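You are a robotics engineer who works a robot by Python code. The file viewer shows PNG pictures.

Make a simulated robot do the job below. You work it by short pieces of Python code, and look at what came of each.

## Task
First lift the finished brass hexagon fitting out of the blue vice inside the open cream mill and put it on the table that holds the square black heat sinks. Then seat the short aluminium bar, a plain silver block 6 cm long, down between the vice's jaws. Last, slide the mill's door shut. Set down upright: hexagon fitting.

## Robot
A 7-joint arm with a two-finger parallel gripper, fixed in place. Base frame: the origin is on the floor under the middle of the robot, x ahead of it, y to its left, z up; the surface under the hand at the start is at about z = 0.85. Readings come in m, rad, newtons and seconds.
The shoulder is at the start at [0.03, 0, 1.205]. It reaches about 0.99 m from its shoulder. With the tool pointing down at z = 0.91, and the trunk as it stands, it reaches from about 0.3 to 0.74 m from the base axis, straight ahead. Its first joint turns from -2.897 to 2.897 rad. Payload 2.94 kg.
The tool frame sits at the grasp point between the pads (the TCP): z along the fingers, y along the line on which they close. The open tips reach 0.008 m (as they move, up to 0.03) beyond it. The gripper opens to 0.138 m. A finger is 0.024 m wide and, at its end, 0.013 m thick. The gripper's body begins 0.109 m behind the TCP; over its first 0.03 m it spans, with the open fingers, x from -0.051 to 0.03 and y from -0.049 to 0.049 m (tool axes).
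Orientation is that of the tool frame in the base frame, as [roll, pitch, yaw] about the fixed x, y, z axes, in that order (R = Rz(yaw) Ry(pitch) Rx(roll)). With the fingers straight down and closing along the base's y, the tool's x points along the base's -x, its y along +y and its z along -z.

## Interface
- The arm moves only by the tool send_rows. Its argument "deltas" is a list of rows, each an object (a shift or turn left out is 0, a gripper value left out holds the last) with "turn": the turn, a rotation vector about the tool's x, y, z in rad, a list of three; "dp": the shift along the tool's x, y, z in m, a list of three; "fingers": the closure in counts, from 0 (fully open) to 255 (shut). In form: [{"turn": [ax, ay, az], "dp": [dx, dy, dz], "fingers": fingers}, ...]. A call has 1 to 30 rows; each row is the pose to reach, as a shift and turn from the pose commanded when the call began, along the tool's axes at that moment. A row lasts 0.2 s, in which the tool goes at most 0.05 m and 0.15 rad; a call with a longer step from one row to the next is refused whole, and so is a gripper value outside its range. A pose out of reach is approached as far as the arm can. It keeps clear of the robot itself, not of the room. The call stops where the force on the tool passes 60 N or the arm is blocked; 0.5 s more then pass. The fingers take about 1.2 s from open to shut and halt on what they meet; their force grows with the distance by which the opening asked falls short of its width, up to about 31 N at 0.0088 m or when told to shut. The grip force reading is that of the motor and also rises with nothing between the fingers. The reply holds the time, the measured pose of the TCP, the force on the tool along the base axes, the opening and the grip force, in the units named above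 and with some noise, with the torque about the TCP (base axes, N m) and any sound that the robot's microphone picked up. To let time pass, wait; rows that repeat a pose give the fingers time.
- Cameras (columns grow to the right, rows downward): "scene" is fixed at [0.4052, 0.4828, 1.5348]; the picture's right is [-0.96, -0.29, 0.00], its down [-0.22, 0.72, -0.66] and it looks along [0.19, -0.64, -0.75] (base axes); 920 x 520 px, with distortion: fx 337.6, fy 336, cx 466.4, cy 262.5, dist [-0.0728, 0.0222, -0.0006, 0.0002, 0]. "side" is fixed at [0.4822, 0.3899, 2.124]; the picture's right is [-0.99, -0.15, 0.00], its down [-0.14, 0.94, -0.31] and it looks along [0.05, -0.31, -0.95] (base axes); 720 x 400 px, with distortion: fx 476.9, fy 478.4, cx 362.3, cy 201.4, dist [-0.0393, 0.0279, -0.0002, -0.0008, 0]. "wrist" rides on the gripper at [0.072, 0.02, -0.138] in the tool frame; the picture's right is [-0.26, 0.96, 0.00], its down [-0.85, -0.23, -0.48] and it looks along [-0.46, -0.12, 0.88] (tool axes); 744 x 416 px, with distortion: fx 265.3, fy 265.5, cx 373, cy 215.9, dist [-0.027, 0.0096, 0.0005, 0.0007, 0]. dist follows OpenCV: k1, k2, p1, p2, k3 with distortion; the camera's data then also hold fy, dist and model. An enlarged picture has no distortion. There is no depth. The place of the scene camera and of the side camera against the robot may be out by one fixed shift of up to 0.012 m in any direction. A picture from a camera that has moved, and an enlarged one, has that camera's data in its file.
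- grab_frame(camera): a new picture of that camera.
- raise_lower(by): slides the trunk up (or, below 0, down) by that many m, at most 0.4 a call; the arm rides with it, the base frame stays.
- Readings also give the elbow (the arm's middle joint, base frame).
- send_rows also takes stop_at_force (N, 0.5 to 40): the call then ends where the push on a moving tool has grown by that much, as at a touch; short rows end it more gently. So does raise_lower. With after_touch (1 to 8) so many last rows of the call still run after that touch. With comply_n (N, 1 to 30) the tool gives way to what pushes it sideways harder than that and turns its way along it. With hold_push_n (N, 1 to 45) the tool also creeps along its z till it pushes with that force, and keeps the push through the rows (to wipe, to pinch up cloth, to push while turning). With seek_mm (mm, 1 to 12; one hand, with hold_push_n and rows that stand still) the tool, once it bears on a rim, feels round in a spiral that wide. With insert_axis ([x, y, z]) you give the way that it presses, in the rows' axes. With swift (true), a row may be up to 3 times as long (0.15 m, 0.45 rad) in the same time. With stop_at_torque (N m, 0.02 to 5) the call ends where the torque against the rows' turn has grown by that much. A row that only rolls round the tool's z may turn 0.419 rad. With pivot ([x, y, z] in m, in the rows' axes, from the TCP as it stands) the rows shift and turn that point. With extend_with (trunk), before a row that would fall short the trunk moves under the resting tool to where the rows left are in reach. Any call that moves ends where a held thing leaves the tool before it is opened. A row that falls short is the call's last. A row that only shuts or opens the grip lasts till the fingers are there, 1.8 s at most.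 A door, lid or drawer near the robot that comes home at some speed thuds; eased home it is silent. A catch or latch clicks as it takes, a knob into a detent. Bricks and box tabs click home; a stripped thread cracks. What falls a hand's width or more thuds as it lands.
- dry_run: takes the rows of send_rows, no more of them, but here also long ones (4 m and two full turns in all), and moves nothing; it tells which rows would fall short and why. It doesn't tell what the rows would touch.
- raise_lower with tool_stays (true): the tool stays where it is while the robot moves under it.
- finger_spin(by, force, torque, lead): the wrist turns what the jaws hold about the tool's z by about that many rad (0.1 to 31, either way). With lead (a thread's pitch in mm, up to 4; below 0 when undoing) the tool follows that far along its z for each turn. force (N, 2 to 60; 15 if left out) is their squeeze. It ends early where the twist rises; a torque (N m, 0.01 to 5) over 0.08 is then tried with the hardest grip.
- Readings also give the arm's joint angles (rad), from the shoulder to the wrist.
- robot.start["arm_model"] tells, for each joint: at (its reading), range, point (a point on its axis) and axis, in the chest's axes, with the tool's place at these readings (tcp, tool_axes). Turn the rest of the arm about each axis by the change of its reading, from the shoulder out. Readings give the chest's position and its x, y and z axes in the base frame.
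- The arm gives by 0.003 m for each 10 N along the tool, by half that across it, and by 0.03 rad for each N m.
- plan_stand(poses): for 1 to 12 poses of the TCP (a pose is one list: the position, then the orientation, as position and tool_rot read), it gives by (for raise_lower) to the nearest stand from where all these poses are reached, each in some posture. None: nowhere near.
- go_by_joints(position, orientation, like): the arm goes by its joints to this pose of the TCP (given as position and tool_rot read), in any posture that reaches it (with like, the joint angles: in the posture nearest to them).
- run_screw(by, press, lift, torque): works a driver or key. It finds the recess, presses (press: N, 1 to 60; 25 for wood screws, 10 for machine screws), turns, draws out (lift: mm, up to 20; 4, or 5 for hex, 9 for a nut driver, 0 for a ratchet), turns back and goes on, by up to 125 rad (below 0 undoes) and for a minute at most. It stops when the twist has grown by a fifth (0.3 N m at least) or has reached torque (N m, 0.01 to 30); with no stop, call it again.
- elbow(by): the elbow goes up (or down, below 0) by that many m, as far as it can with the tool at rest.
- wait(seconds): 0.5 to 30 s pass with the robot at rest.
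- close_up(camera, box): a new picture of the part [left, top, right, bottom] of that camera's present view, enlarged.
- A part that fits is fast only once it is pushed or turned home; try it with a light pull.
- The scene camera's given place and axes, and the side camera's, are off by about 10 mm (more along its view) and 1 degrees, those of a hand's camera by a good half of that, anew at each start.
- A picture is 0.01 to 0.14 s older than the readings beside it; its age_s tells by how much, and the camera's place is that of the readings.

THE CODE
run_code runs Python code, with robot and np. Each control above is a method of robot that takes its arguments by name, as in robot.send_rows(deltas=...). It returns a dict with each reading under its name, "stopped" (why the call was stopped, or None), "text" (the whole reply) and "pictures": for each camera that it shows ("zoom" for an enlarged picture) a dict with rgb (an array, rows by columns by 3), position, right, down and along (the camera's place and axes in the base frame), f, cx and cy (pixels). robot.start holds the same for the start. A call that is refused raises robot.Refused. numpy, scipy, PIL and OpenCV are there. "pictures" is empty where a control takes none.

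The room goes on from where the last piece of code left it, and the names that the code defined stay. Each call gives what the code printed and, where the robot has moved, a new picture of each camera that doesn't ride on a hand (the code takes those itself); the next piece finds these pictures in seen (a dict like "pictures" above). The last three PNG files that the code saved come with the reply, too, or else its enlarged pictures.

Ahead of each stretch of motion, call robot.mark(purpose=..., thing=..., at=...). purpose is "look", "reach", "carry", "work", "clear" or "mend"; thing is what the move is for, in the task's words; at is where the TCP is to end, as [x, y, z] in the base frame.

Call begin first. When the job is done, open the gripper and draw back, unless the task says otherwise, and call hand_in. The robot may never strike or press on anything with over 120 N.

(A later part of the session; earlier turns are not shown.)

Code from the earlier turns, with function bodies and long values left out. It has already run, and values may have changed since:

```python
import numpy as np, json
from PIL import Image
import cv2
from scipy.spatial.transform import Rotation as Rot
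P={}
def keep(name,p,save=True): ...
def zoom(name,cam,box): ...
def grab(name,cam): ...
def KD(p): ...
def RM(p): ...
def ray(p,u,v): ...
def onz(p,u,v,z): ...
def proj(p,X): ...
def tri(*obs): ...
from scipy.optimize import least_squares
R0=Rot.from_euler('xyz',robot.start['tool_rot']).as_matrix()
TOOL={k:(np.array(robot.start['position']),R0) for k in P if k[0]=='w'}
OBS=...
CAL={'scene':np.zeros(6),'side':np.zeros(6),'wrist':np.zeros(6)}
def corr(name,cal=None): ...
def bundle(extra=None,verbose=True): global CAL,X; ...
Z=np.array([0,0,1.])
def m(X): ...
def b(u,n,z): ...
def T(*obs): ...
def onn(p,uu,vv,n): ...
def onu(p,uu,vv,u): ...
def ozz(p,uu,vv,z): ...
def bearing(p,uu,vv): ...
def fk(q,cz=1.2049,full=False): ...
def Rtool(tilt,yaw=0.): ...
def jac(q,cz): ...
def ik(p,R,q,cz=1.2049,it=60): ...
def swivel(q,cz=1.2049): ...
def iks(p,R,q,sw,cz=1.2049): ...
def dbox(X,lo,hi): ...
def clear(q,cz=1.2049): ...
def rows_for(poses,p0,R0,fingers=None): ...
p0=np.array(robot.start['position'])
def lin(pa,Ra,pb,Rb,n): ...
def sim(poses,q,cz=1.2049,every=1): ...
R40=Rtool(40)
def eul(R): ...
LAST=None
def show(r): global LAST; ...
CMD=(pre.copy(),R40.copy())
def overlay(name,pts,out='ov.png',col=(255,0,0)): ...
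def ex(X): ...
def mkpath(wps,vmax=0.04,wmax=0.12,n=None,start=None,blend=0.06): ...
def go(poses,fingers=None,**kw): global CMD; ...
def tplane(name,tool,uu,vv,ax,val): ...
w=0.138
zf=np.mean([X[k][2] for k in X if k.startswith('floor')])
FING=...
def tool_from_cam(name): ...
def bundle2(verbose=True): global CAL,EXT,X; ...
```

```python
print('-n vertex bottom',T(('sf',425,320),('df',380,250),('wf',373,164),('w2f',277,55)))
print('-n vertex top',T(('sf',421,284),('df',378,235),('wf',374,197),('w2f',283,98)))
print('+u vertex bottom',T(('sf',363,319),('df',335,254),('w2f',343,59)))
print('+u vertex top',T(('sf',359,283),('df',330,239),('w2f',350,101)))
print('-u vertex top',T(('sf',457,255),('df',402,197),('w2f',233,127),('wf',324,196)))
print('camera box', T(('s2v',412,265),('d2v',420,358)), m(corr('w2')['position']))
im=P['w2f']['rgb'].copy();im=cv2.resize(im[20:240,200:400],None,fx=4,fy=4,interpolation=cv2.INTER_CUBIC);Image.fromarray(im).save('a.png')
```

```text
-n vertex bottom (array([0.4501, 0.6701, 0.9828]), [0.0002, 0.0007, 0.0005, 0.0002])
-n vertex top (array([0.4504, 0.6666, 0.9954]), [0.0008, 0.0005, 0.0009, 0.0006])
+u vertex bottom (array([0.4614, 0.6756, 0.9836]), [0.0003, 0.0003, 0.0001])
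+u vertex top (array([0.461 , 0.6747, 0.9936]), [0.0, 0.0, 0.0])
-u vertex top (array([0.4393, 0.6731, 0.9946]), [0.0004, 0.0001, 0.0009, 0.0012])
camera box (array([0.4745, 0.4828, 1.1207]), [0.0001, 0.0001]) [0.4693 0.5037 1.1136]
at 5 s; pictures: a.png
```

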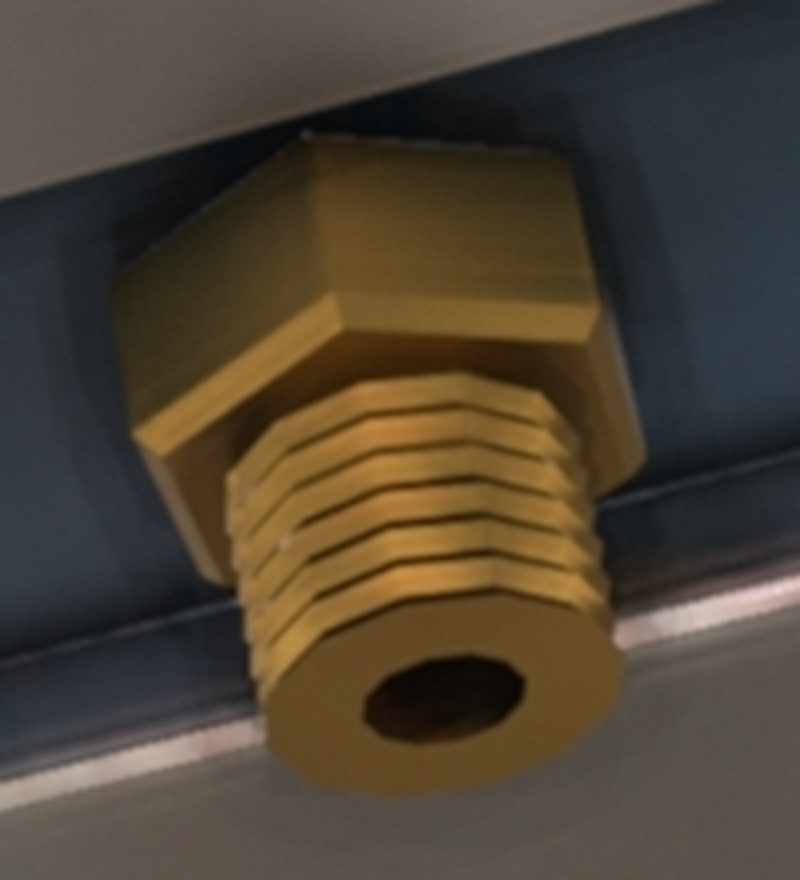

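```python
gF=b(0.4502,0.670,1.0175)
robot.mark(purpose='reach',thing='brass hexagon fitting',at=gF.tolist())
r=go(mkpath([(gF,R40)],n=6),np.linspace(168,182,6))
grab('w3','wrist');zoom('w3f','wrist',[300,140,470,270]);zoom('s3v','scene',[360,165,430,215])
```

```text
stopped None t 6.7 m [0.4506 0.6702 1.0173] z [-0.002  0.641 -0.767] y [ 1.     0.001 -0.001] F [-0.5  0.1  0.3] Tq [-0.02 -0.01 -0.03] w 0.04 gf 0.0
  q [-0.3   1.11 -0.72  1.1   0.22  0.56  0.72] sw 36 cz 1.2036 elbow [0.306 0.193 1.341] {'up': (0.166, 'buttons'), 'fore': (0.124, 'wallR'), 'hand': (0.167, 'door')}
   ["joints allow a turn about the tool's z of: [2.618, -4.363]"]
at 7 s; pictures: scene, side, w3.png, w3f.png, s3v.png
```

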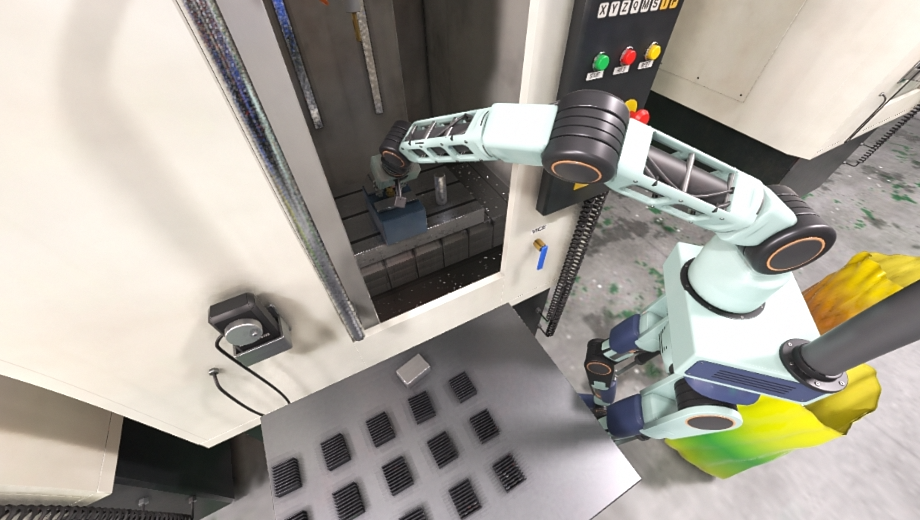

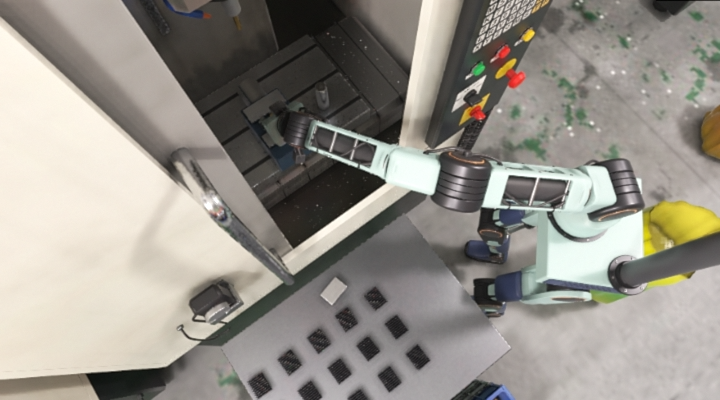

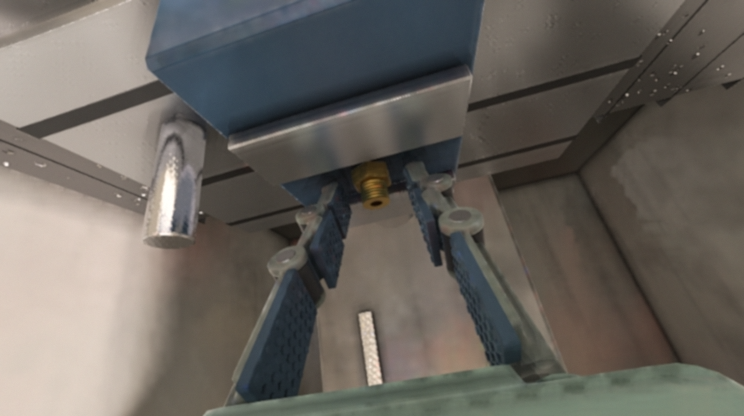

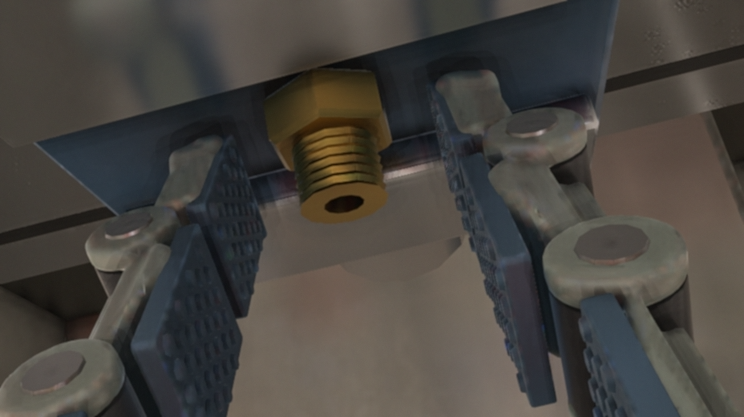

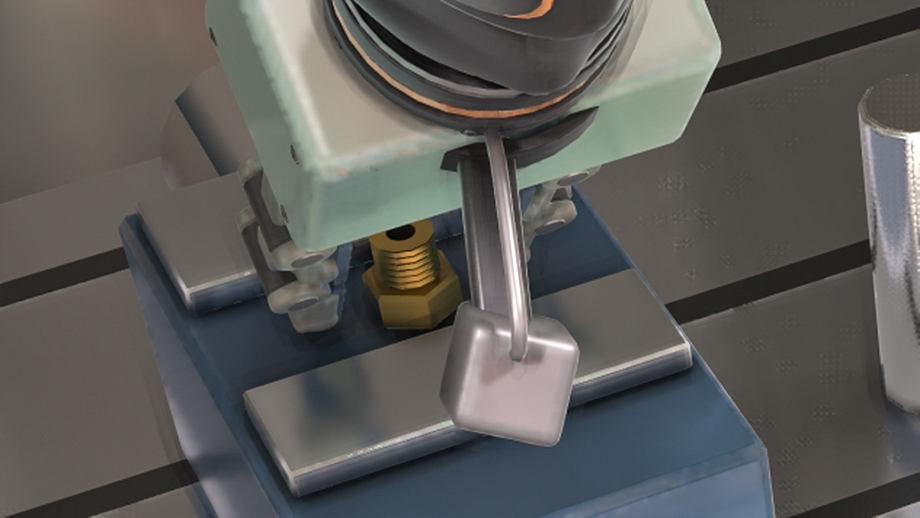

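```python
print('tip corner',T(('w3f',433,88),('s3v',337,322)))
robot.mark(purpose='reach',thing='brass hexagon fitting',at=gF.tolist())
r=go([CMD],255)
grab('w4','wrist');zoom('w4f','wrist',[300,140,470,270]);
```

```text
tip corner (array([0.4728, 0.6778, 0.9889]), [0.0004, 0.0004])
stopped None t 7.5 m [0.4507 0.6702 1.0172] z [-0.005  0.642 -0.767] y [ 1.     0.005 -0.002] F [ 1.3 -0.1  0.1] Tq [ 0.01 -0.03 -0.02] w 0.0226 gf 31.0
  q [-0.3   1.11 -0.72  1.1   0.22  0.56  0.72] sw 36 cz 1.2036 elbow [0.306 0.193 1.341] {'up': (0.166, 'buttons'), 'fore': (0.124, 'wallR'), 'hand': (0.167, 'door')}
   ['mean force: [0.16, -0.09, 0.04]', "joints allow a turn about the tool's z of: [2.618, -4.363]"]
at 8 s; pictures: scene, side, w4.png, w4f.png
```

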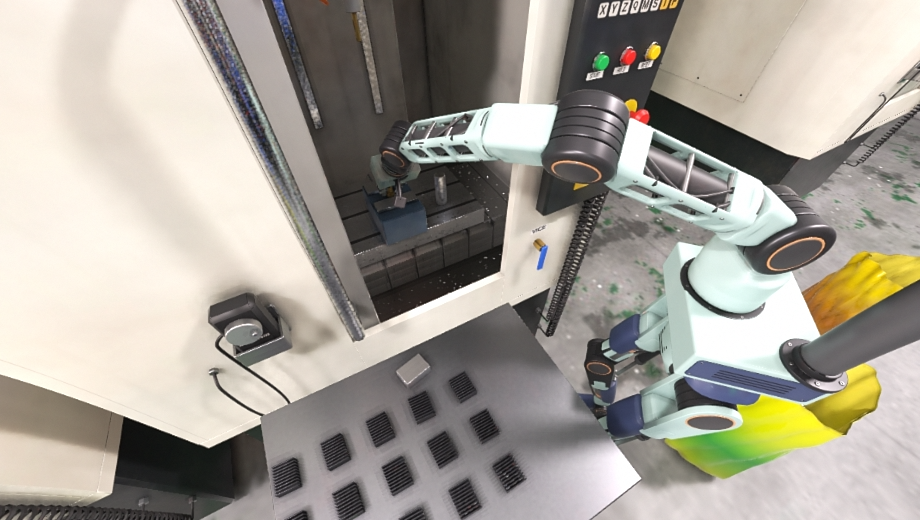

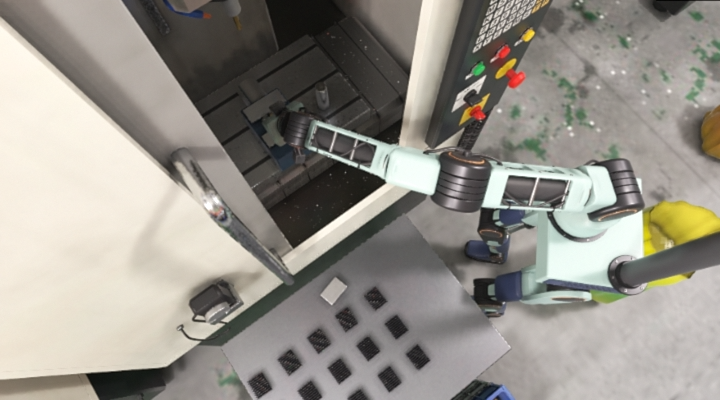

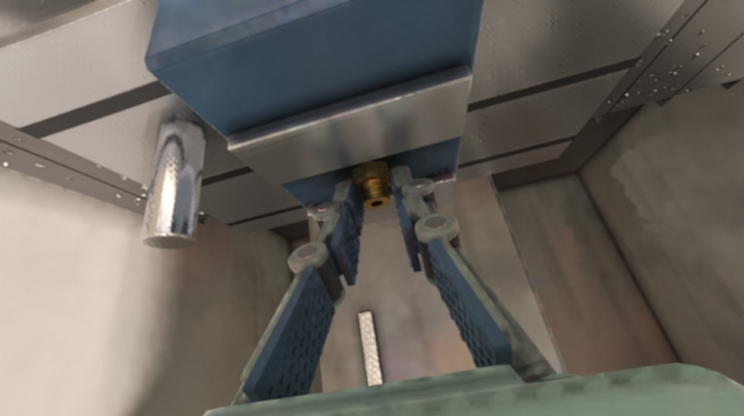

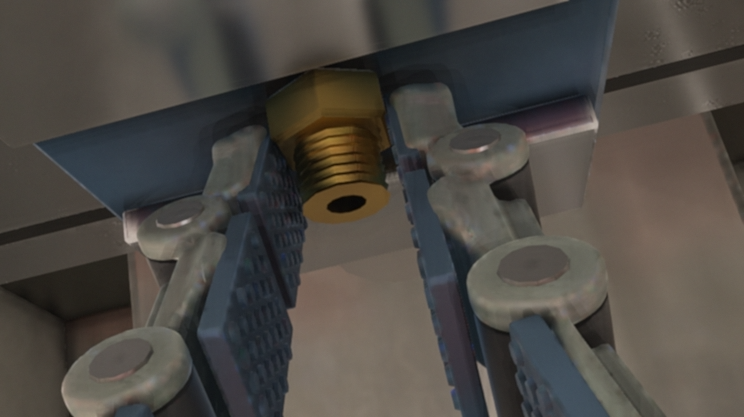

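```python
plF=b(0.425,0.205,0.892)
path=mkpath([(b(0.450,0.667,1.068),R40),(b(0.440,0.36,1.06),R40),(b(0.425,0.205,0.96),R40),(plF,R40)],blend=[0.025,0.1,0.04],vmax=0.04)
print(len(path),[round(float(np.linalg.norm(path[i+1][0]-path[i][0])),3) for i in range(len(path)-1)])
sim(path,np.array(LAST['joint angles']),1.2036,every=2)
print(robot.dry_run(deltas=rows_for(path,*CMD))['text'])
for nm in ['s0','d0']: print(proj(corr(nm),b(0.425,0.215,0.846)))
```

```text
18 [0.027, 0.035, 0.038, 0.038, 0.038, 0.038, 0.038, 0.038, 0.038, 0.038, 0.038, 0.038, 0.038, 0.038, 0.03, 0.019, 0.008]
0 [0.45  0.669 1.029] [-0.3   1.09 -0.73  1.11  0.22  0.56  0.71] sw 36 e 0.0 {'up': (0.167, 'buttons'), 'fore': (0.123, 'wallR'), 'hand': (0.167, 'door')}
2 [0.449 0.632 1.067] [-0.41  0.97 -0.77  1.25  0.19  0.57  0.72] sw 35 e 0.0 {'up': (0.192, 'buttons'), 'fore': (0.138, 'wallR'), 'hand': (0.156, 'door')}
4 [0.446 0.556 1.065] [-0.63  0.88 -0.85  1.52  0.16  0.48  0.8 ] sw 36 e 0.0 {'up': (0.24, 'buttons'), 'fore': (0.154, 'door'), 'hand': (0.154, 'door')}
6 [0.444 0.48  1.063] [-0.86  0.82 -0.95  1.73  0.14  0.44  0.91] sw 37 e 0.0 {'up': (0.28, 'buttons'), 'fore': (0.173, 'door'), 'hand': (0.156, 'door')}
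8 [0.441 0.404 1.057] [-1.1   0.8  -1.05  1.89  0.13  0.43  1.02] sw 39 e 0.0 {'up': (0.284, 'buttons'), 'fore': (0.208, 'handle'), 'hand': (0.159, 'door')}
10 [0.437 0.331 1.036] [-1.31  0.83 -1.1   2.01  0.15  0.42  1.14] sw 42 e 0.0 {'up': (0.284, 'buttons'), 'fore': (0.246, 'handle'), 'hand': (0.17, 'door')}
12 [0.431 0.265 0.999] [-1.48  0.91 -1.09  2.09  0.2   0.41  1.26] sw 44 e 0.0 {'up': (0.284, 'buttons'), 'fore': (0.293, 'handle'), 'hand': (0.204, 'door')}
14 [0.425 0.21  0.949] [-1.58  1.01 -1.01  2.12  0.28  0.39  1.37] sw 46 e 0.0 {'up': (0.284, 'buttons'), 'fore': (0.337, 'handle'), 'hand': (0.23, 'handle')}
16 [0.425 0.205 0.9  ] [-1.54  1.11 -0.92  2.09  0.33  0.33  1.41] sw 47 e 0.0 {'up': (0.284, 'buttons'), 'fore': (0.341, 'handle'), 'hand': (0.236, 'handle')}
17 [0.425 0.205 0.892] [-1.53  1.12 -0.91  2.09  0.33  0.32  1.42] sw 47 e 0.0 {'up': (0.284, 'buttons'), 'fore': (0.341, 'handle'), 'hand': (0.237, 'handle')}
every row is in reach
[[482.9023 350.6775]]
[[387.2227 264.066 ]]
at 8 s; pictures: scene, side
```

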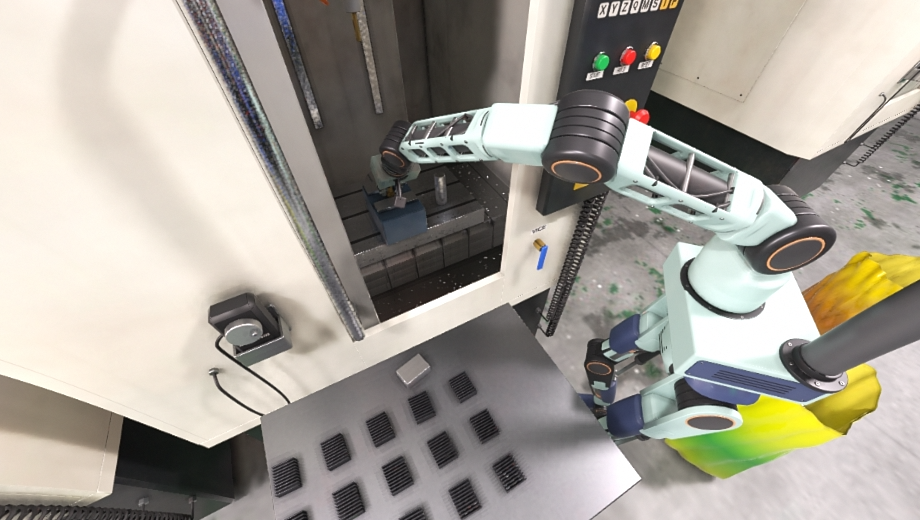

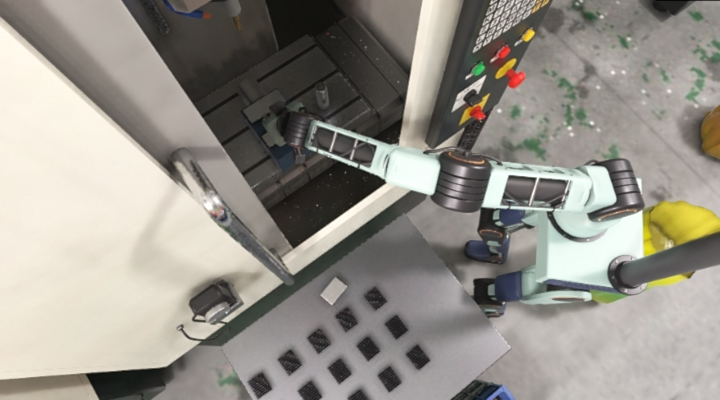

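```python
for z in (1.07,1.15,1.25,1.35): print(z,proj(corr('s0'),[-0.083,0.131,z]),proj(corr('d0'),[-0.083,0.131,z]))
def mastd(q,cz=1.2036):
    p,R,pts,_=fk(q,cz,True);S,E,W=pts[1],pts[3],pts[5];s=np.linspace(0,1,30)[:,None]
    A=np.vstack([S+(E-S)*s,E+(W-E)*s]);return round(float(np.linalg.norm(A[:,:2]-[-0.083,0.131],axis=1).min()),3)
q=np.array(LAST['joint angles'])
for p,R in path: q,_=ik(p,R,q,1.2036);print(mastd(q),end=' ')
```

```text
1.07 [[818.6414 358.592 ]] [[631.4349 272.6133]]
1.15 [[865.4278 333.5947]] [[652.1694 266.4225]]
1.25 [[951.9156 291.4696]] [[683.127 257.2  ]]
1.35 [[1127.135   223.4897]] [[721.672 245.78 ]]
0.173 0.173 0.173 0.173 0.173 0.173 0.173 0.171 0.166 0.16 0.153 0.144 0.137 0.128 0.124 0.125 0.127 0.128
at 8 s; pictures: none, as the robot has not moved
```

```python
plF=b(0.43,0.215,0.890)
path=mkpath([(b(0.450,0.669,1.072),R40),(b(0.440,0.37,1.06),R40),(b(0.43,0.215,0.96),R40),(plF,R40)],blend=[0.025,0.1,0.04],vmax=0.036)
robot.mark(purpose='carry',thing='brass hexagon fitting',at=b(0.43,0.215,0.880).tolist())
r=go(path)
grab('w5','wrist');zoom('w5f','wrist',[300,140,470,270]);
```

```text
stopped None t 12.0 m [0.4296 0.2142 0.8899] z [-0.005  0.642 -0.767] y [ 1.     0.005 -0.002] F [ 0.5  0.2 -0.6] Tq [ 0.02 -0.02 -0.02] w 0.0226 gf 30.9
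  q [-1.5   1.13 -0.91  2.06  0.36  0.32  1.38] sw 47 cz 1.2039 elbow [ 0.294 -0.18   1.336] {'up': (0.284, 'buttons'), 'fore': (0.33, 'handle'), 'hand': (0.23, 'handle')}
   ["joints allow a turn about the tool's z of: [2.269, -5.76]"]
at 12 s; pictures: scene, side, w5.png, w5f.png
```

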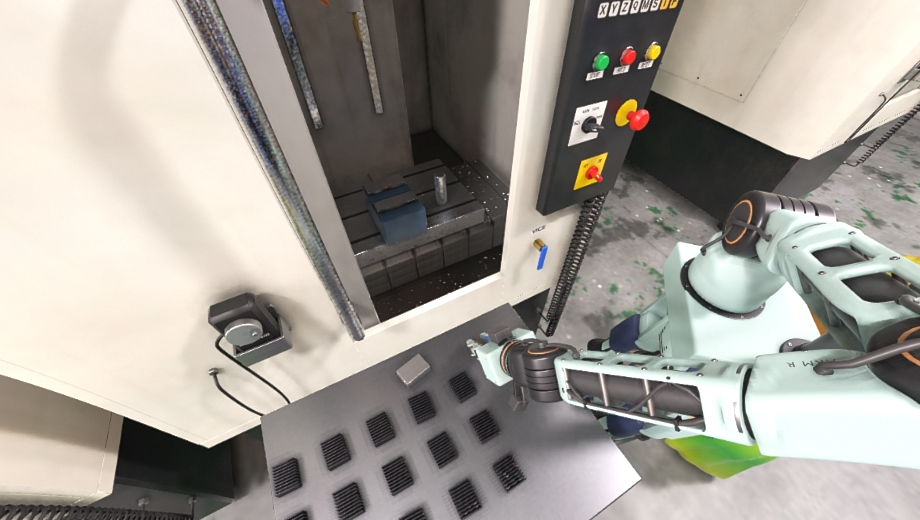

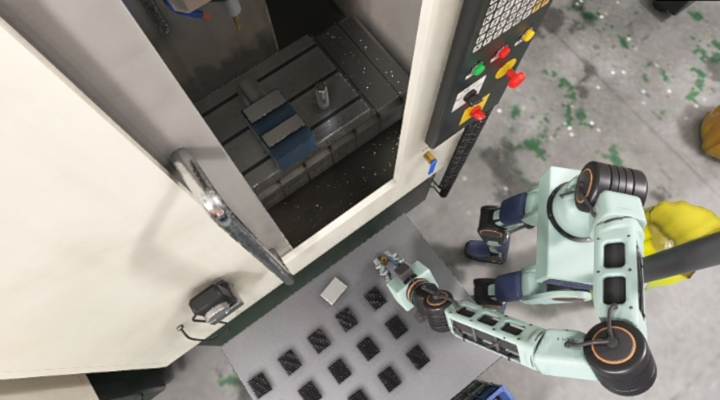

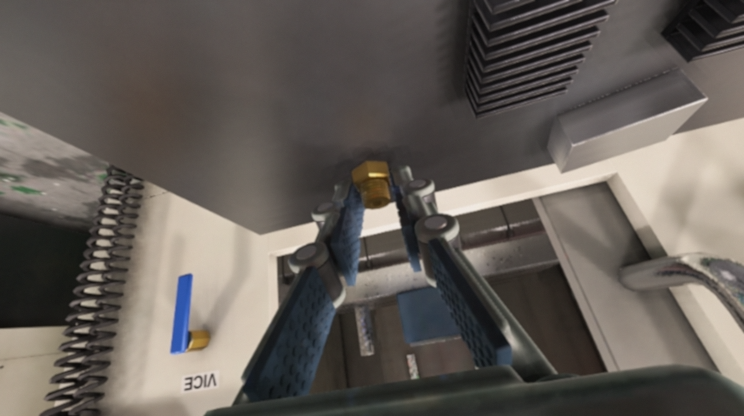

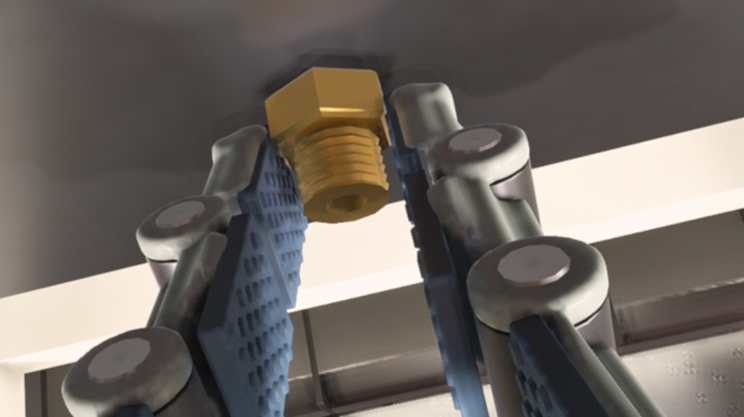

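```python
zoom('w5b','wrist',[530,50,730,190]);overlay('w5b',X);zoom('w5c','wrist',[230,190,330,270]);print(proj(corr('w5c'),X['tabc']),proj(corr('w5c'),X['openc']))
```

```text
ba [161.1 363.8]
bb [194.  277.6]
bc [590.8 140.5]
bd [475.6 261.5]
[[264.8383 222.4293]] [[355.849  348.3745]]
at 12 s; pictures: w5b.png, ov.png, w5c.png
```

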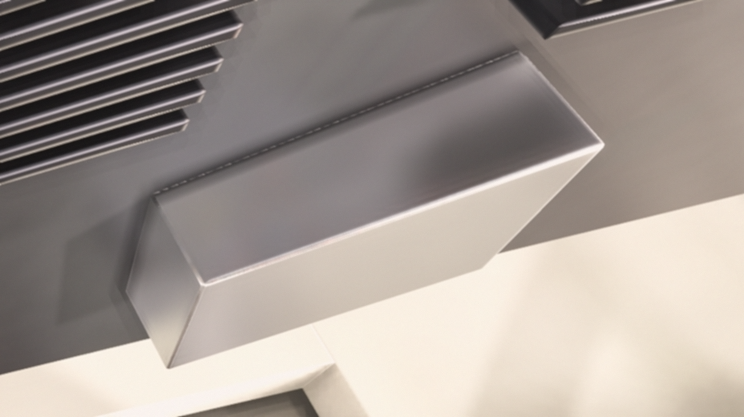

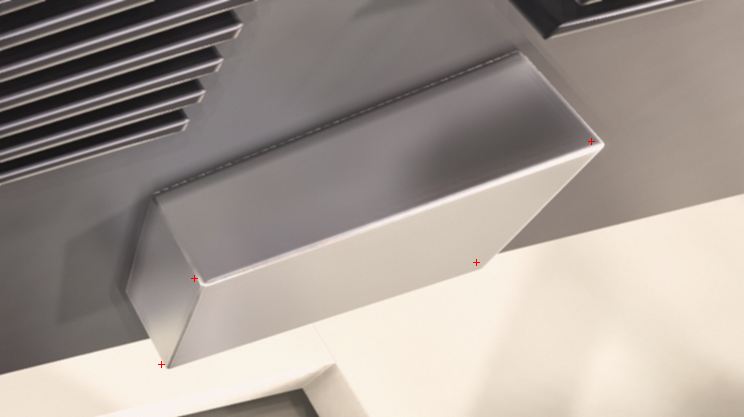

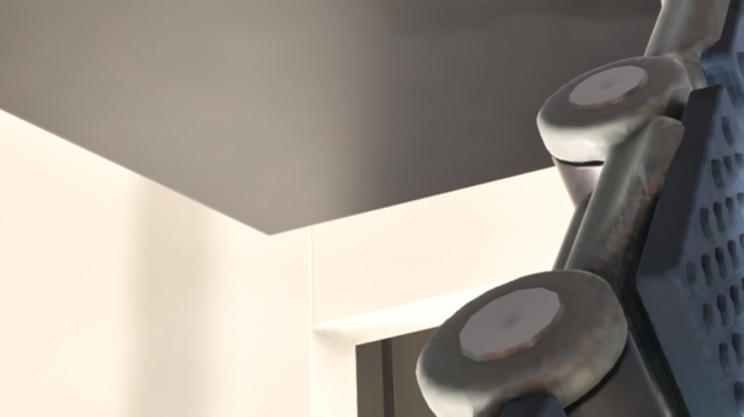

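```python
for k,(u_,v_) in dict(ba=(168,368),bb=(203,285),bc=(603,145),bd=(483,268)).items(): OBS[k].append(('w5b',u_,v_))
OBS['tabc'].append(('w5c',270,235))
OBS['bbl']=[('w5b',154,195),('sb',467,289),('wb',304,262)]
OBS['bcl']=[('w5b',520,53),('sb',344,388),('wb',377,281)]
bundle2()
for k in ['ba','bb','bc','bd','bbl','bcl','tabc','fit','floorL','nj_farL','fj_nearL','nj_farR','fj_nearR']: print(k,m(X[k]))
```

```text
{'scene': array([ 0.0148,  0.0023, -0.0221, -0.0058,  0.0004,  0.0081]), 'side': array([ 0.0006, -0.0073,  0.0075, -0.014 , -0.0024,  0.0012]), 'wrist': array([-0.0017,  0.0023,  0.0083,  0.0022, -0.0019, -0.0005])} 38.70933603716205 [0.0272 0.007  0.0117]
w2f [ 0.1 -0.5] w2f [0.9 0.7] w2f [-1.6  0.5] wv [-0.8 -1.1] wb [-0.9  0.4] wb [1.3 0.2] w1t [ 1.3 -1.8] 
ba [0.5587 0.2654 0.8722]
bb [0.5492 0.2275 0.8721]
bc [0.6066 0.2128 0.8722]
bd [0.6162 0.2507 0.8724]
bbl [0.5496 0.2275 0.8488]
bcl [0.6068 0.2131 0.8492]
tabc [0.3027 0.2984 0.8487]
fit [0.4503 0.681  1.0076]
floorL [0.5048 0.6188 0.9858]
nj_farL [0.5047 0.6558 0.9926]
fj_nearL [0.5046 0.7052 0.9916]
nj_farR [0.3965 0.6568 0.9921]
fj_nearR [0.3956 0.7043 0.9917]
at 12 s; pictures: none, as the robot has not moved
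```

```python
robot.mark(purpose='carry',thing='brass hexagon fitting',at=b(0.43,0.215,0.882).tolist())
r=go([(b(0.43,0.215,z),R40) for z in (0.887,0.8848,0.8832,0.882,0.881,0.880,0.879)],stop_at_force=2.5)
zoom('w6f','wrist',[300,140,470,270]);
```

```text
stopped stopped in row 6: the force on the tool changed by as much as was asked; the commanded pose now lies on the row's line, as far along as the tool got t 13.7 m [0.4296 0.2153 0.8825] z [-0.005  0.642 -0.767] y [ 1.     0.005 -0.002] F [-0.3 -0.6  1.2] Tq [-0.02  0.04  0.  ] w 0.0226 gf 30.7
  q [-1.49  1.15 -0.89  2.06  0.36  0.3   1.39] sw 47 cz 1.2038 elbow [ 0.295 -0.178  1.332] {'up': (0.284, 'buttons'), 'fore': (0.33, 'handle'), 'hand': (0.231, 'handle')}
   ["joints allow a turn about the tool's z of: [2.269, -5.76]", "stopped in row 6: the force on the tool changed by as much as was asked; the commanded pose now lies on the row's line, as far along as the tool got"]
at 14 s; pictures: scene, side, w6f.png
```

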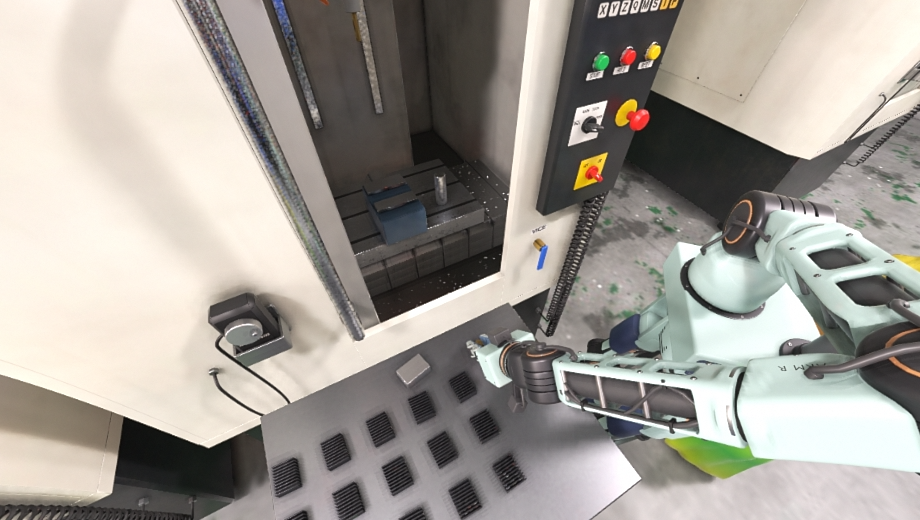

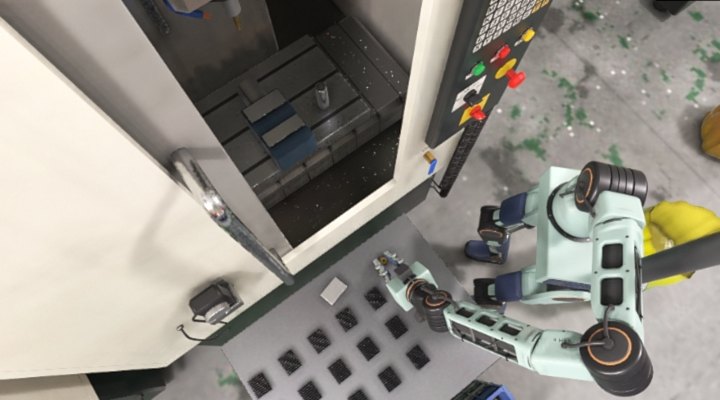

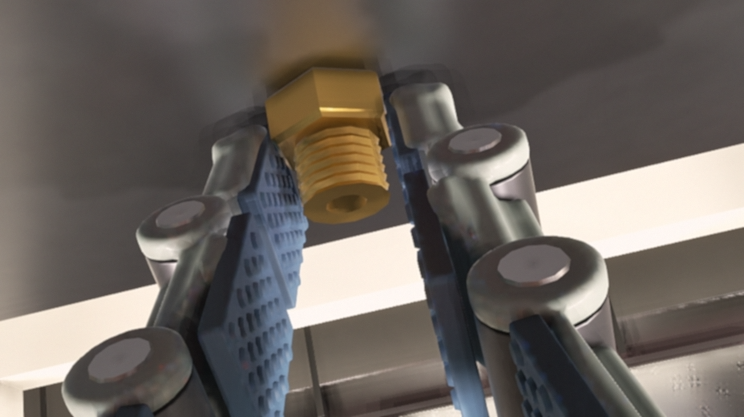

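```python
CMD=(b(0.43,0.215,0.8825),R40.copy())
cB=np.mean([X[k] for k in ['ba','bb','bc','bd']],axis=0)
e=(X['bc']-X['bb']+X['bd']-X['ba']);yawB=np.degrees(np.arctan2(e[1],e[0]))-45;print(m(cB),yawB)
RB=Rtool(40,yawB);fB=np.cross(RB[:,1],Z);print(m(fB))
gB=cB-0.0075*fB;gB[2]=0.8818
robot.mark(purpose='clear',thing='brass hexagon fitting',at=b(0.43,0.21,0.93).tolist())
r=go([CMD],170)
path=mkpath([(b(0.43,0.208,0.94),R40),(gB-0.012*fB+0.055*Z,RB),(gB,RB)],blend=[0.03,0.03],vmax=0.034)
print(len(path));
fing=np.interp(np.arange(len(path)),[0,1,5,99],[170,165,100,100])
print(robot.dry_run(deltas=rows_for(path,*CMD,fing))['text'])
robot.mark(purpose='reach',thing='short aluminium bar',at=gB.tolist())
r=go(path,fing)
grab('w7','wrist');zoom('w7b','wrist',[260,100,510,260]);zoom('d7','side',[300,230,420,320])
```

```text
[0.5827 0.2391 0.8722] 14.346576979725832
[0.2478 0.9688 0.    ]
stopped None t 14.3 m [0.4295 0.2154 0.8824] z [-0.005  0.642 -0.767] y [ 1.     0.005 -0.002] F [-0.4  1.2 -0.2] Tq [0.   0.   0.01] w 0.0457 gf 0.0
  q [-1.49  1.15 -0.89  2.06  0.36  0.3   1.39] sw 47 cz 1.2039 elbow [ 0.295 -0.178  1.332] {'up': (0.284, 'buttons'), 'fore': (0.33, 'handle'), 'hand': (0.231, 'handle')}
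   ['mean force: [0.16, 0.26, 0.59]', "joints allow a turn about the tool's z of: [2.269, -5.76]"]
11
every row is in reach
stopped None t 17.0 m [0.5817 0.2317 0.8814] z [ 0.158  0.622 -0.767] y [ 0.969 -0.249 -0.002] F [-0.  -0.1  0.5] Tq [-0.01  0.04  0.01] w 0.0844 gf 0.0
  q [-1.3   1.23 -0.86  1.65  0.28  0.37  1.24] sw 47 cz 1.2039 elbow [ 0.334 -0.126  1.305] {'up': (0.284, 'buttons'), 'fore': (0.255, 'handle'), 'hand': (0.105, 'handle')}
   ["joints allow a turn about the tool's z of: [2.443, -5.236]"]
at 17 s; pictures: scene, side, w7.png, w7b.png, d7.png
```

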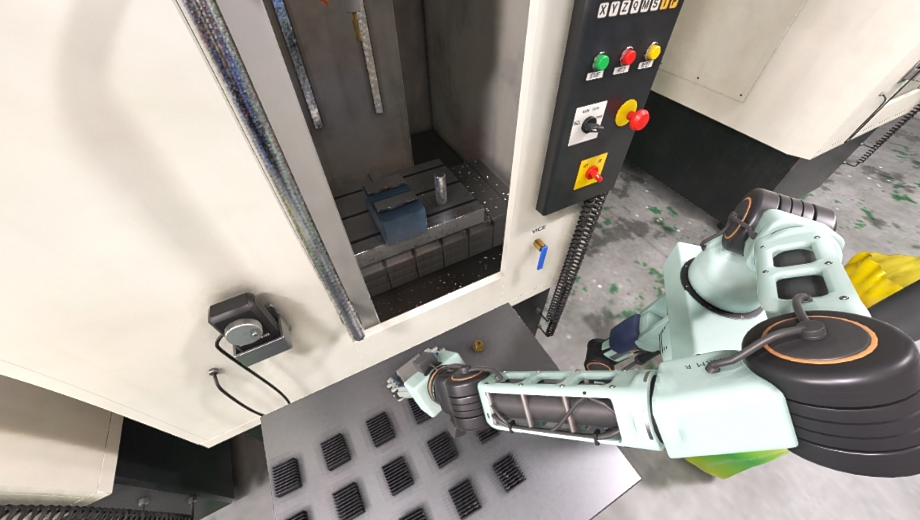

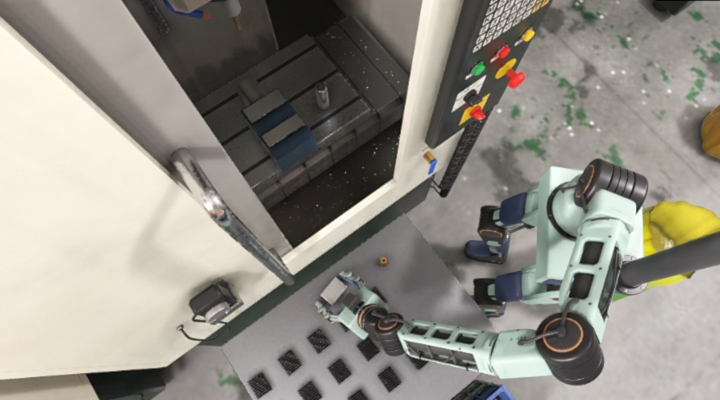

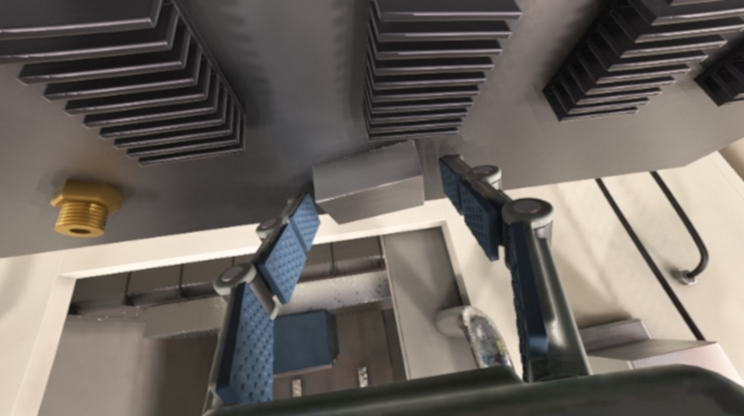

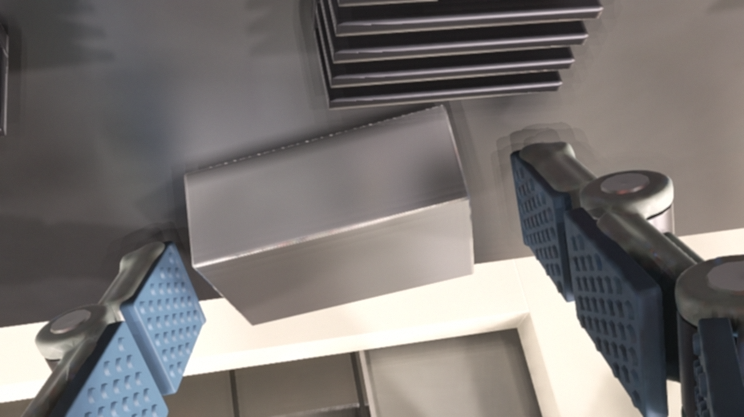

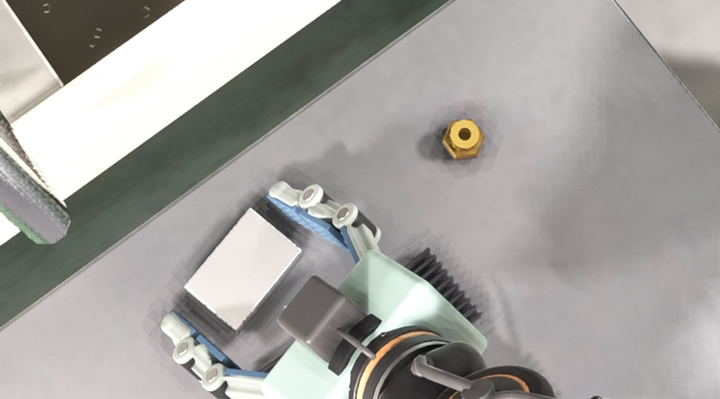

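```python
print({k:proj(corr('w7b'),X[k])[0].round(1) for k in ['ba','bb','bc','bd','bbl','bcl']})
robot.mark(purpose='reach',thing='short aluminium bar',at=gB.tolist())
r=go([CMD],255)
zoom('w8b','wrist',[260,100,510,260]);zoom('d8','side',[300,230,420,320])
TOOL['w8']=(np.array(LAST['position']),Rot.from_euler('xyz',LAST['tool_rot']).as_matrix())
```

```text
{'ba': array([257.9, 325.3]), 'bb': array([201.5, 266.8]), 'bc': array([475.7, 199. ]), 'bd': array([478.9, 274.1]), 'bbl': array([194.6, 175.3]), 'bcl': array([450.9, 108.9])}
stopped None t 18.0 m [0.5814 0.2318 0.8812] z [ 0.158  0.622 -0.767] y [ 0.969 -0.249 -0.002] F [ 0.8 -0.8  0.4] Tq [-0.03  0.03  0.01] w 0.06 gf 30.8
  q [-1.3   1.23 -0.86  1.66  0.28  0.37  1.24] sw 47 cz 1.2039 elbow [ 0.334 -0.126  1.305] {'up': (0.284, 'buttons'), 'fore': (0.255, 'handle'), 'hand': (0.106, 'handle')}
   ['mean force: [-0.4, 0.05, 0.1]', "joints allow a turn about the tool's z of: [2.443, -5.236]"]
at 18 s; pictures: scene, side, w8b.png, d8.png
```

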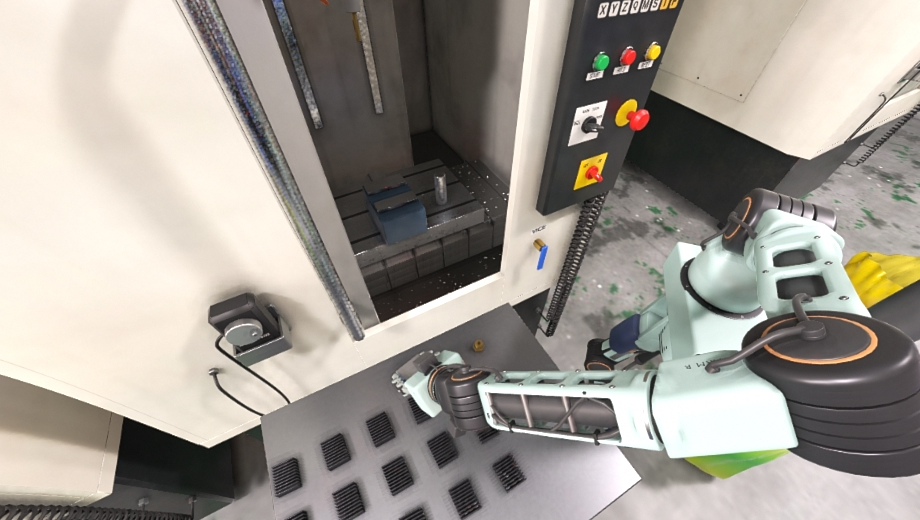

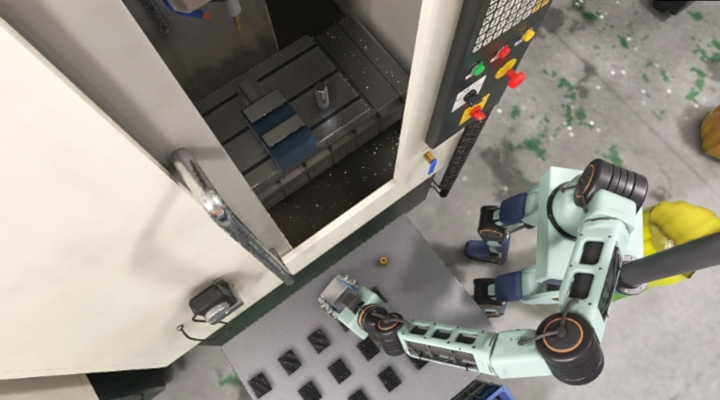

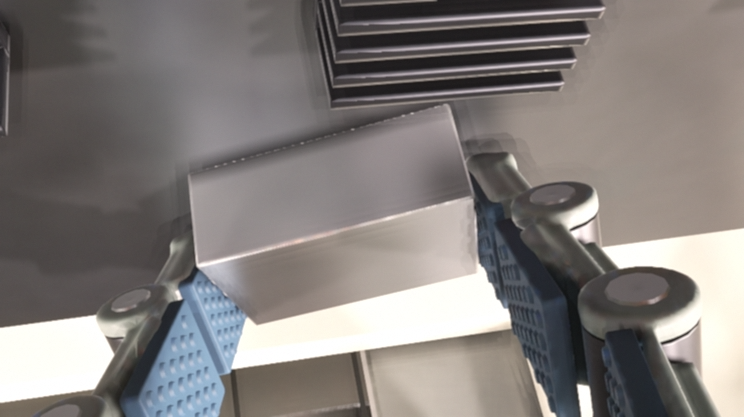

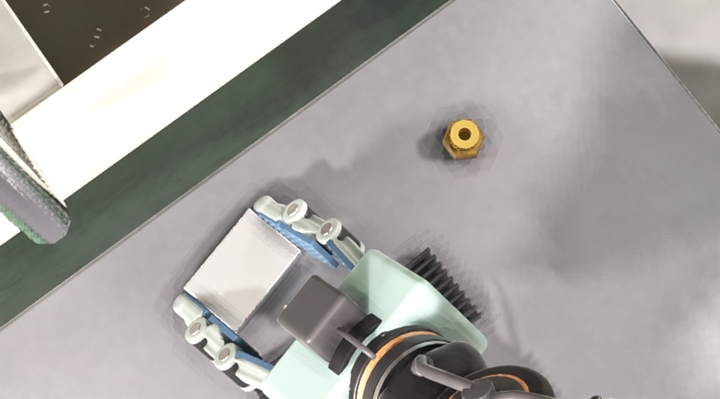

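```python
hv=b(0.4503,0.673,1.034)
path=mkpath([(gB+0.065*Z-0.003*fB,RB),(b(0.452,0.31,1.06),R40),(b(0.4503,0.673,1.08),R40),(hv,R40)],blend=[0.03,0.08,0.04],vmax=0.036)
print(len(path))
qe=sim(path,np.array(LAST['joint angles']),1.2039,every=3)
t=robot.dry_run(deltas=rows_for(path,*CMD))['text'];print(t)
if 'every row' in t and clear(qe)['fore'][0]>0.1:
    robot.mark(purpose='carry',thing='short aluminium bar',at=b(0.4503,0.673,1.016).tolist())
    r=go(path)
    grab('w9','wrist');zoom('w9b','wrist',[260,100,510,260]);zoom('s9v','scene',[355,160,435,220])
```

```text
21
0 [0.581 0.231 0.892] [-1.31  1.2  -0.87  1.67  0.27  0.37  1.23] sw 47 e 0.0 {'up': (0.284, 'buttons'), 'fore': (0.256, 'handle'), 'hand': (0.099, 'handle')}
3 [0.552 0.247 0.971] [-1.36  1.03 -0.96  1.78  0.23  0.44  1.18] sw 45 e 0.0 {'up': (0.284, 'buttons'), 'fore': (0.252, 'handle'), 'hand': (0.1, 'handle')}
6 [0.484 0.293 1.032] [-1.37  0.89 -1.08  1.92  0.19  0.49  1.15] sw 43 e 0.0 {'up': (0.284, 'buttons'), 'fore': (0.243, 'handle'), 'hand': (0.145, 'door')}
9 [0.452 0.381 1.064] [-1.18  0.82 -1.09  1.88  0.16  0.48  1.04] sw 41 e 0.0 {'up': (0.284, 'buttons'), 'fore': (0.207, 'handle'), 'hand': (0.148, 'door')}
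12 [0.451 0.483 1.07 ] [-0.86  0.83 -0.96  1.69  0.17  0.47  0.89] sw 38 e 0.0 {'up': (0.28, 'buttons'), 'fore': (0.165, 'door'), 'hand': (0.149, 'door')}
15 [0.451 0.585 1.075] [-0.55  0.91 -0.84  1.41  0.19  0.53  0.75] sw 36 e 0.0 {'up': (0.224, 'buttons'), 'fore': (0.149, 'door'), 'hand': (0.149, 'door')}
18 [0.45  0.671 1.058] [-0.3   1.06 -0.75  1.09  0.23  0.62  0.68] sw 36 e 0.0 {'up': (0.166, 'buttons'), 'fore': (0.122, 'wallR'), 'hand': (0.168, 'door')}
20 [0.45  0.673 1.034] [-0.3   1.09 -0.74  1.09  0.24  0.58  0.69] sw 37 e 0.0 {'up': (0.165, 'buttons'), 'fore': (0.122, 'wallR'), 'hand': (0.169, 'door')}
every row is in reach
stopped None t 22.6 m [0.451  0.6723 1.0336] z [ 0.002  0.646 -0.764] y [ 1.    -0.004 -0.001] F [-0.   0.4 -1.6] Tq [0.03 0.01 0.02] w 0.06 gf 30.4
  q [-0.3   1.09 -0.73  1.1   0.23  0.57  0.7 ] sw 36 cz 1.2039 elbow [0.304 0.197 1.352] {'up': (0.165, 'buttons'), 'fore': (0.122, 'wallR'), 'hand': (0.169, 'door')}
   ["joints allow a turn about the tool's z of: [2.618, -4.363]"]
at 23 s; pictures: scene, side, w9.png, w9b.png, s9v.png
```

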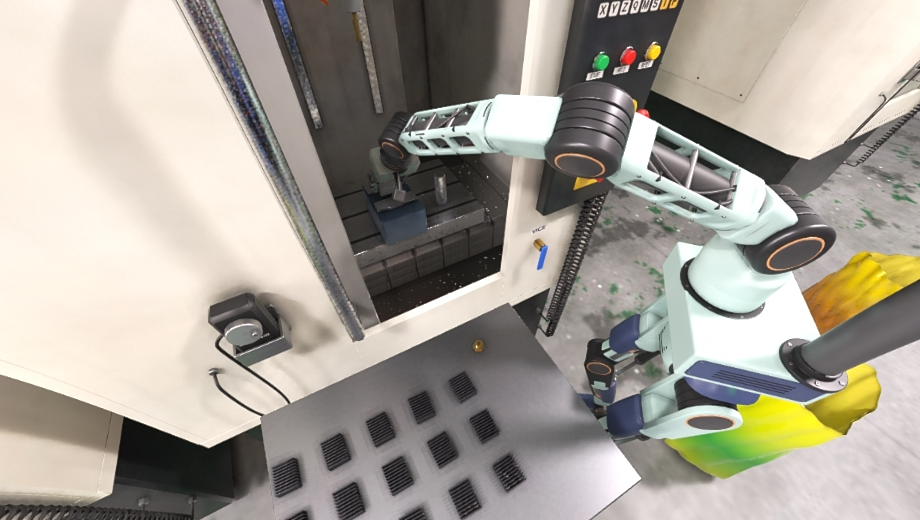

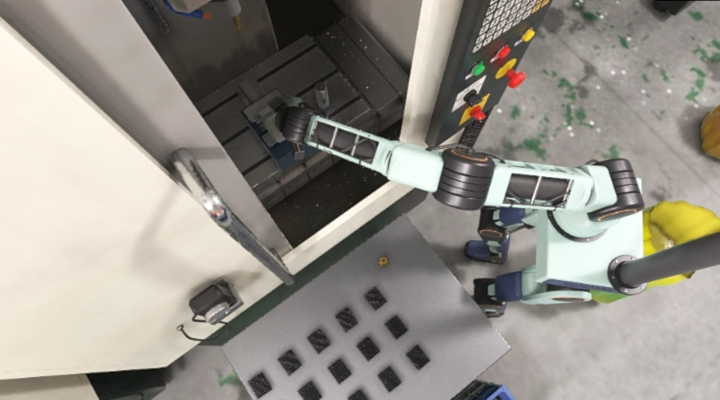

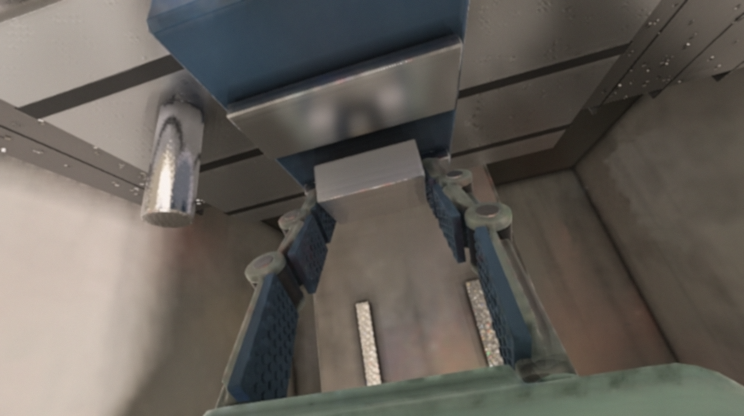

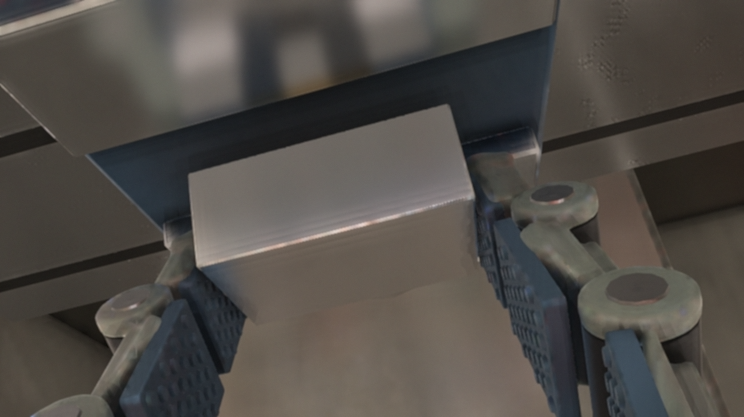

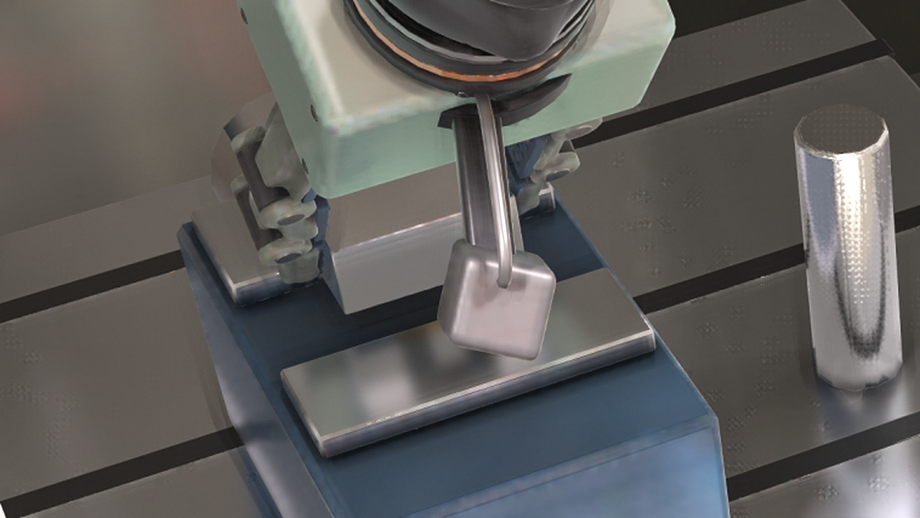

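```python
print('bar bottom +u front corner',T(('w9b',448,103),('s9v',346,314)))
print('bar top +u front',T(('w9b',473,197),('s9v',332,250)))
zb=1.0336-0.0323
print(ozz('w9b',448,103,zb),ozz('w9b',189,174,zb))
print('near jaw inner edge',ozz('w9b',554,24,0.9922),ozz('w9b',80,155,0.9922),'far',ozz('w9b',537,152,0.9917))
```

```text
bar bottom +u front corner (array([0.4793, 0.6657, 0.9982]), [0.0002, 0.0002])
bar top +u front (array([0.4789, 0.6655, 1.0227]), [0.0, 0.0])
[0.4788 0.6611 1.0013] [0.4191 0.6615 1.0013]
near jaw inner edge [0.5038 0.6567 0.9922] [0.3955 0.6563 0.9922] far [0.5036 0.7065 0.9917]
at 23 s; pictures: none, as the robot has not moved
```

```python
robot.mark(purpose='carry',thing='short aluminium bar',at=b(0.4503,0.673,1.016).tolist())
r=go([(b(0.4503,0.673,z),R40) for z in (1.029,1.024,1.020,1.0178,1.0164,1.0152,1.014,1.013,1.012)],stop_at_force=4)
zoom('w10b','wrist',[260,100,510,260]);zoom('s10v','scene',[355,160,435,220])
```

```text
stopped stopped in row 9: the force on the tool changed by as much as was asked; the commanded pose now lies on the row's line, as far along as the tool got t 24.8 m [0.4501 0.6731 1.0169] z [ 0.002  0.646 -0.764] y [ 1.    -0.005 -0.002] F [0.3 1.3 0.7] Tq [-0.01 -0.07  0.01] w 0.06 gf 30.0
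  q [-0.3   1.11 -0.72  1.1   0.23  0.55  0.71] sw 36 cz 1.2038 elbow [0.307 0.199 1.341] {'up': (0.165, 'buttons'), 'fore': (0.123, 'wallR'), 'hand': (0.169, 'door')}
   ["joints allow a turn about the tool's z of: [2.618, -4.363]", "stopped in row 9: the force on the tool changed by as much as was asked; the commanded pose now lies on the row's line, as far along as the tool got"]
at 25 s; pictures: scene, side, w10b.png, s10v.png
```

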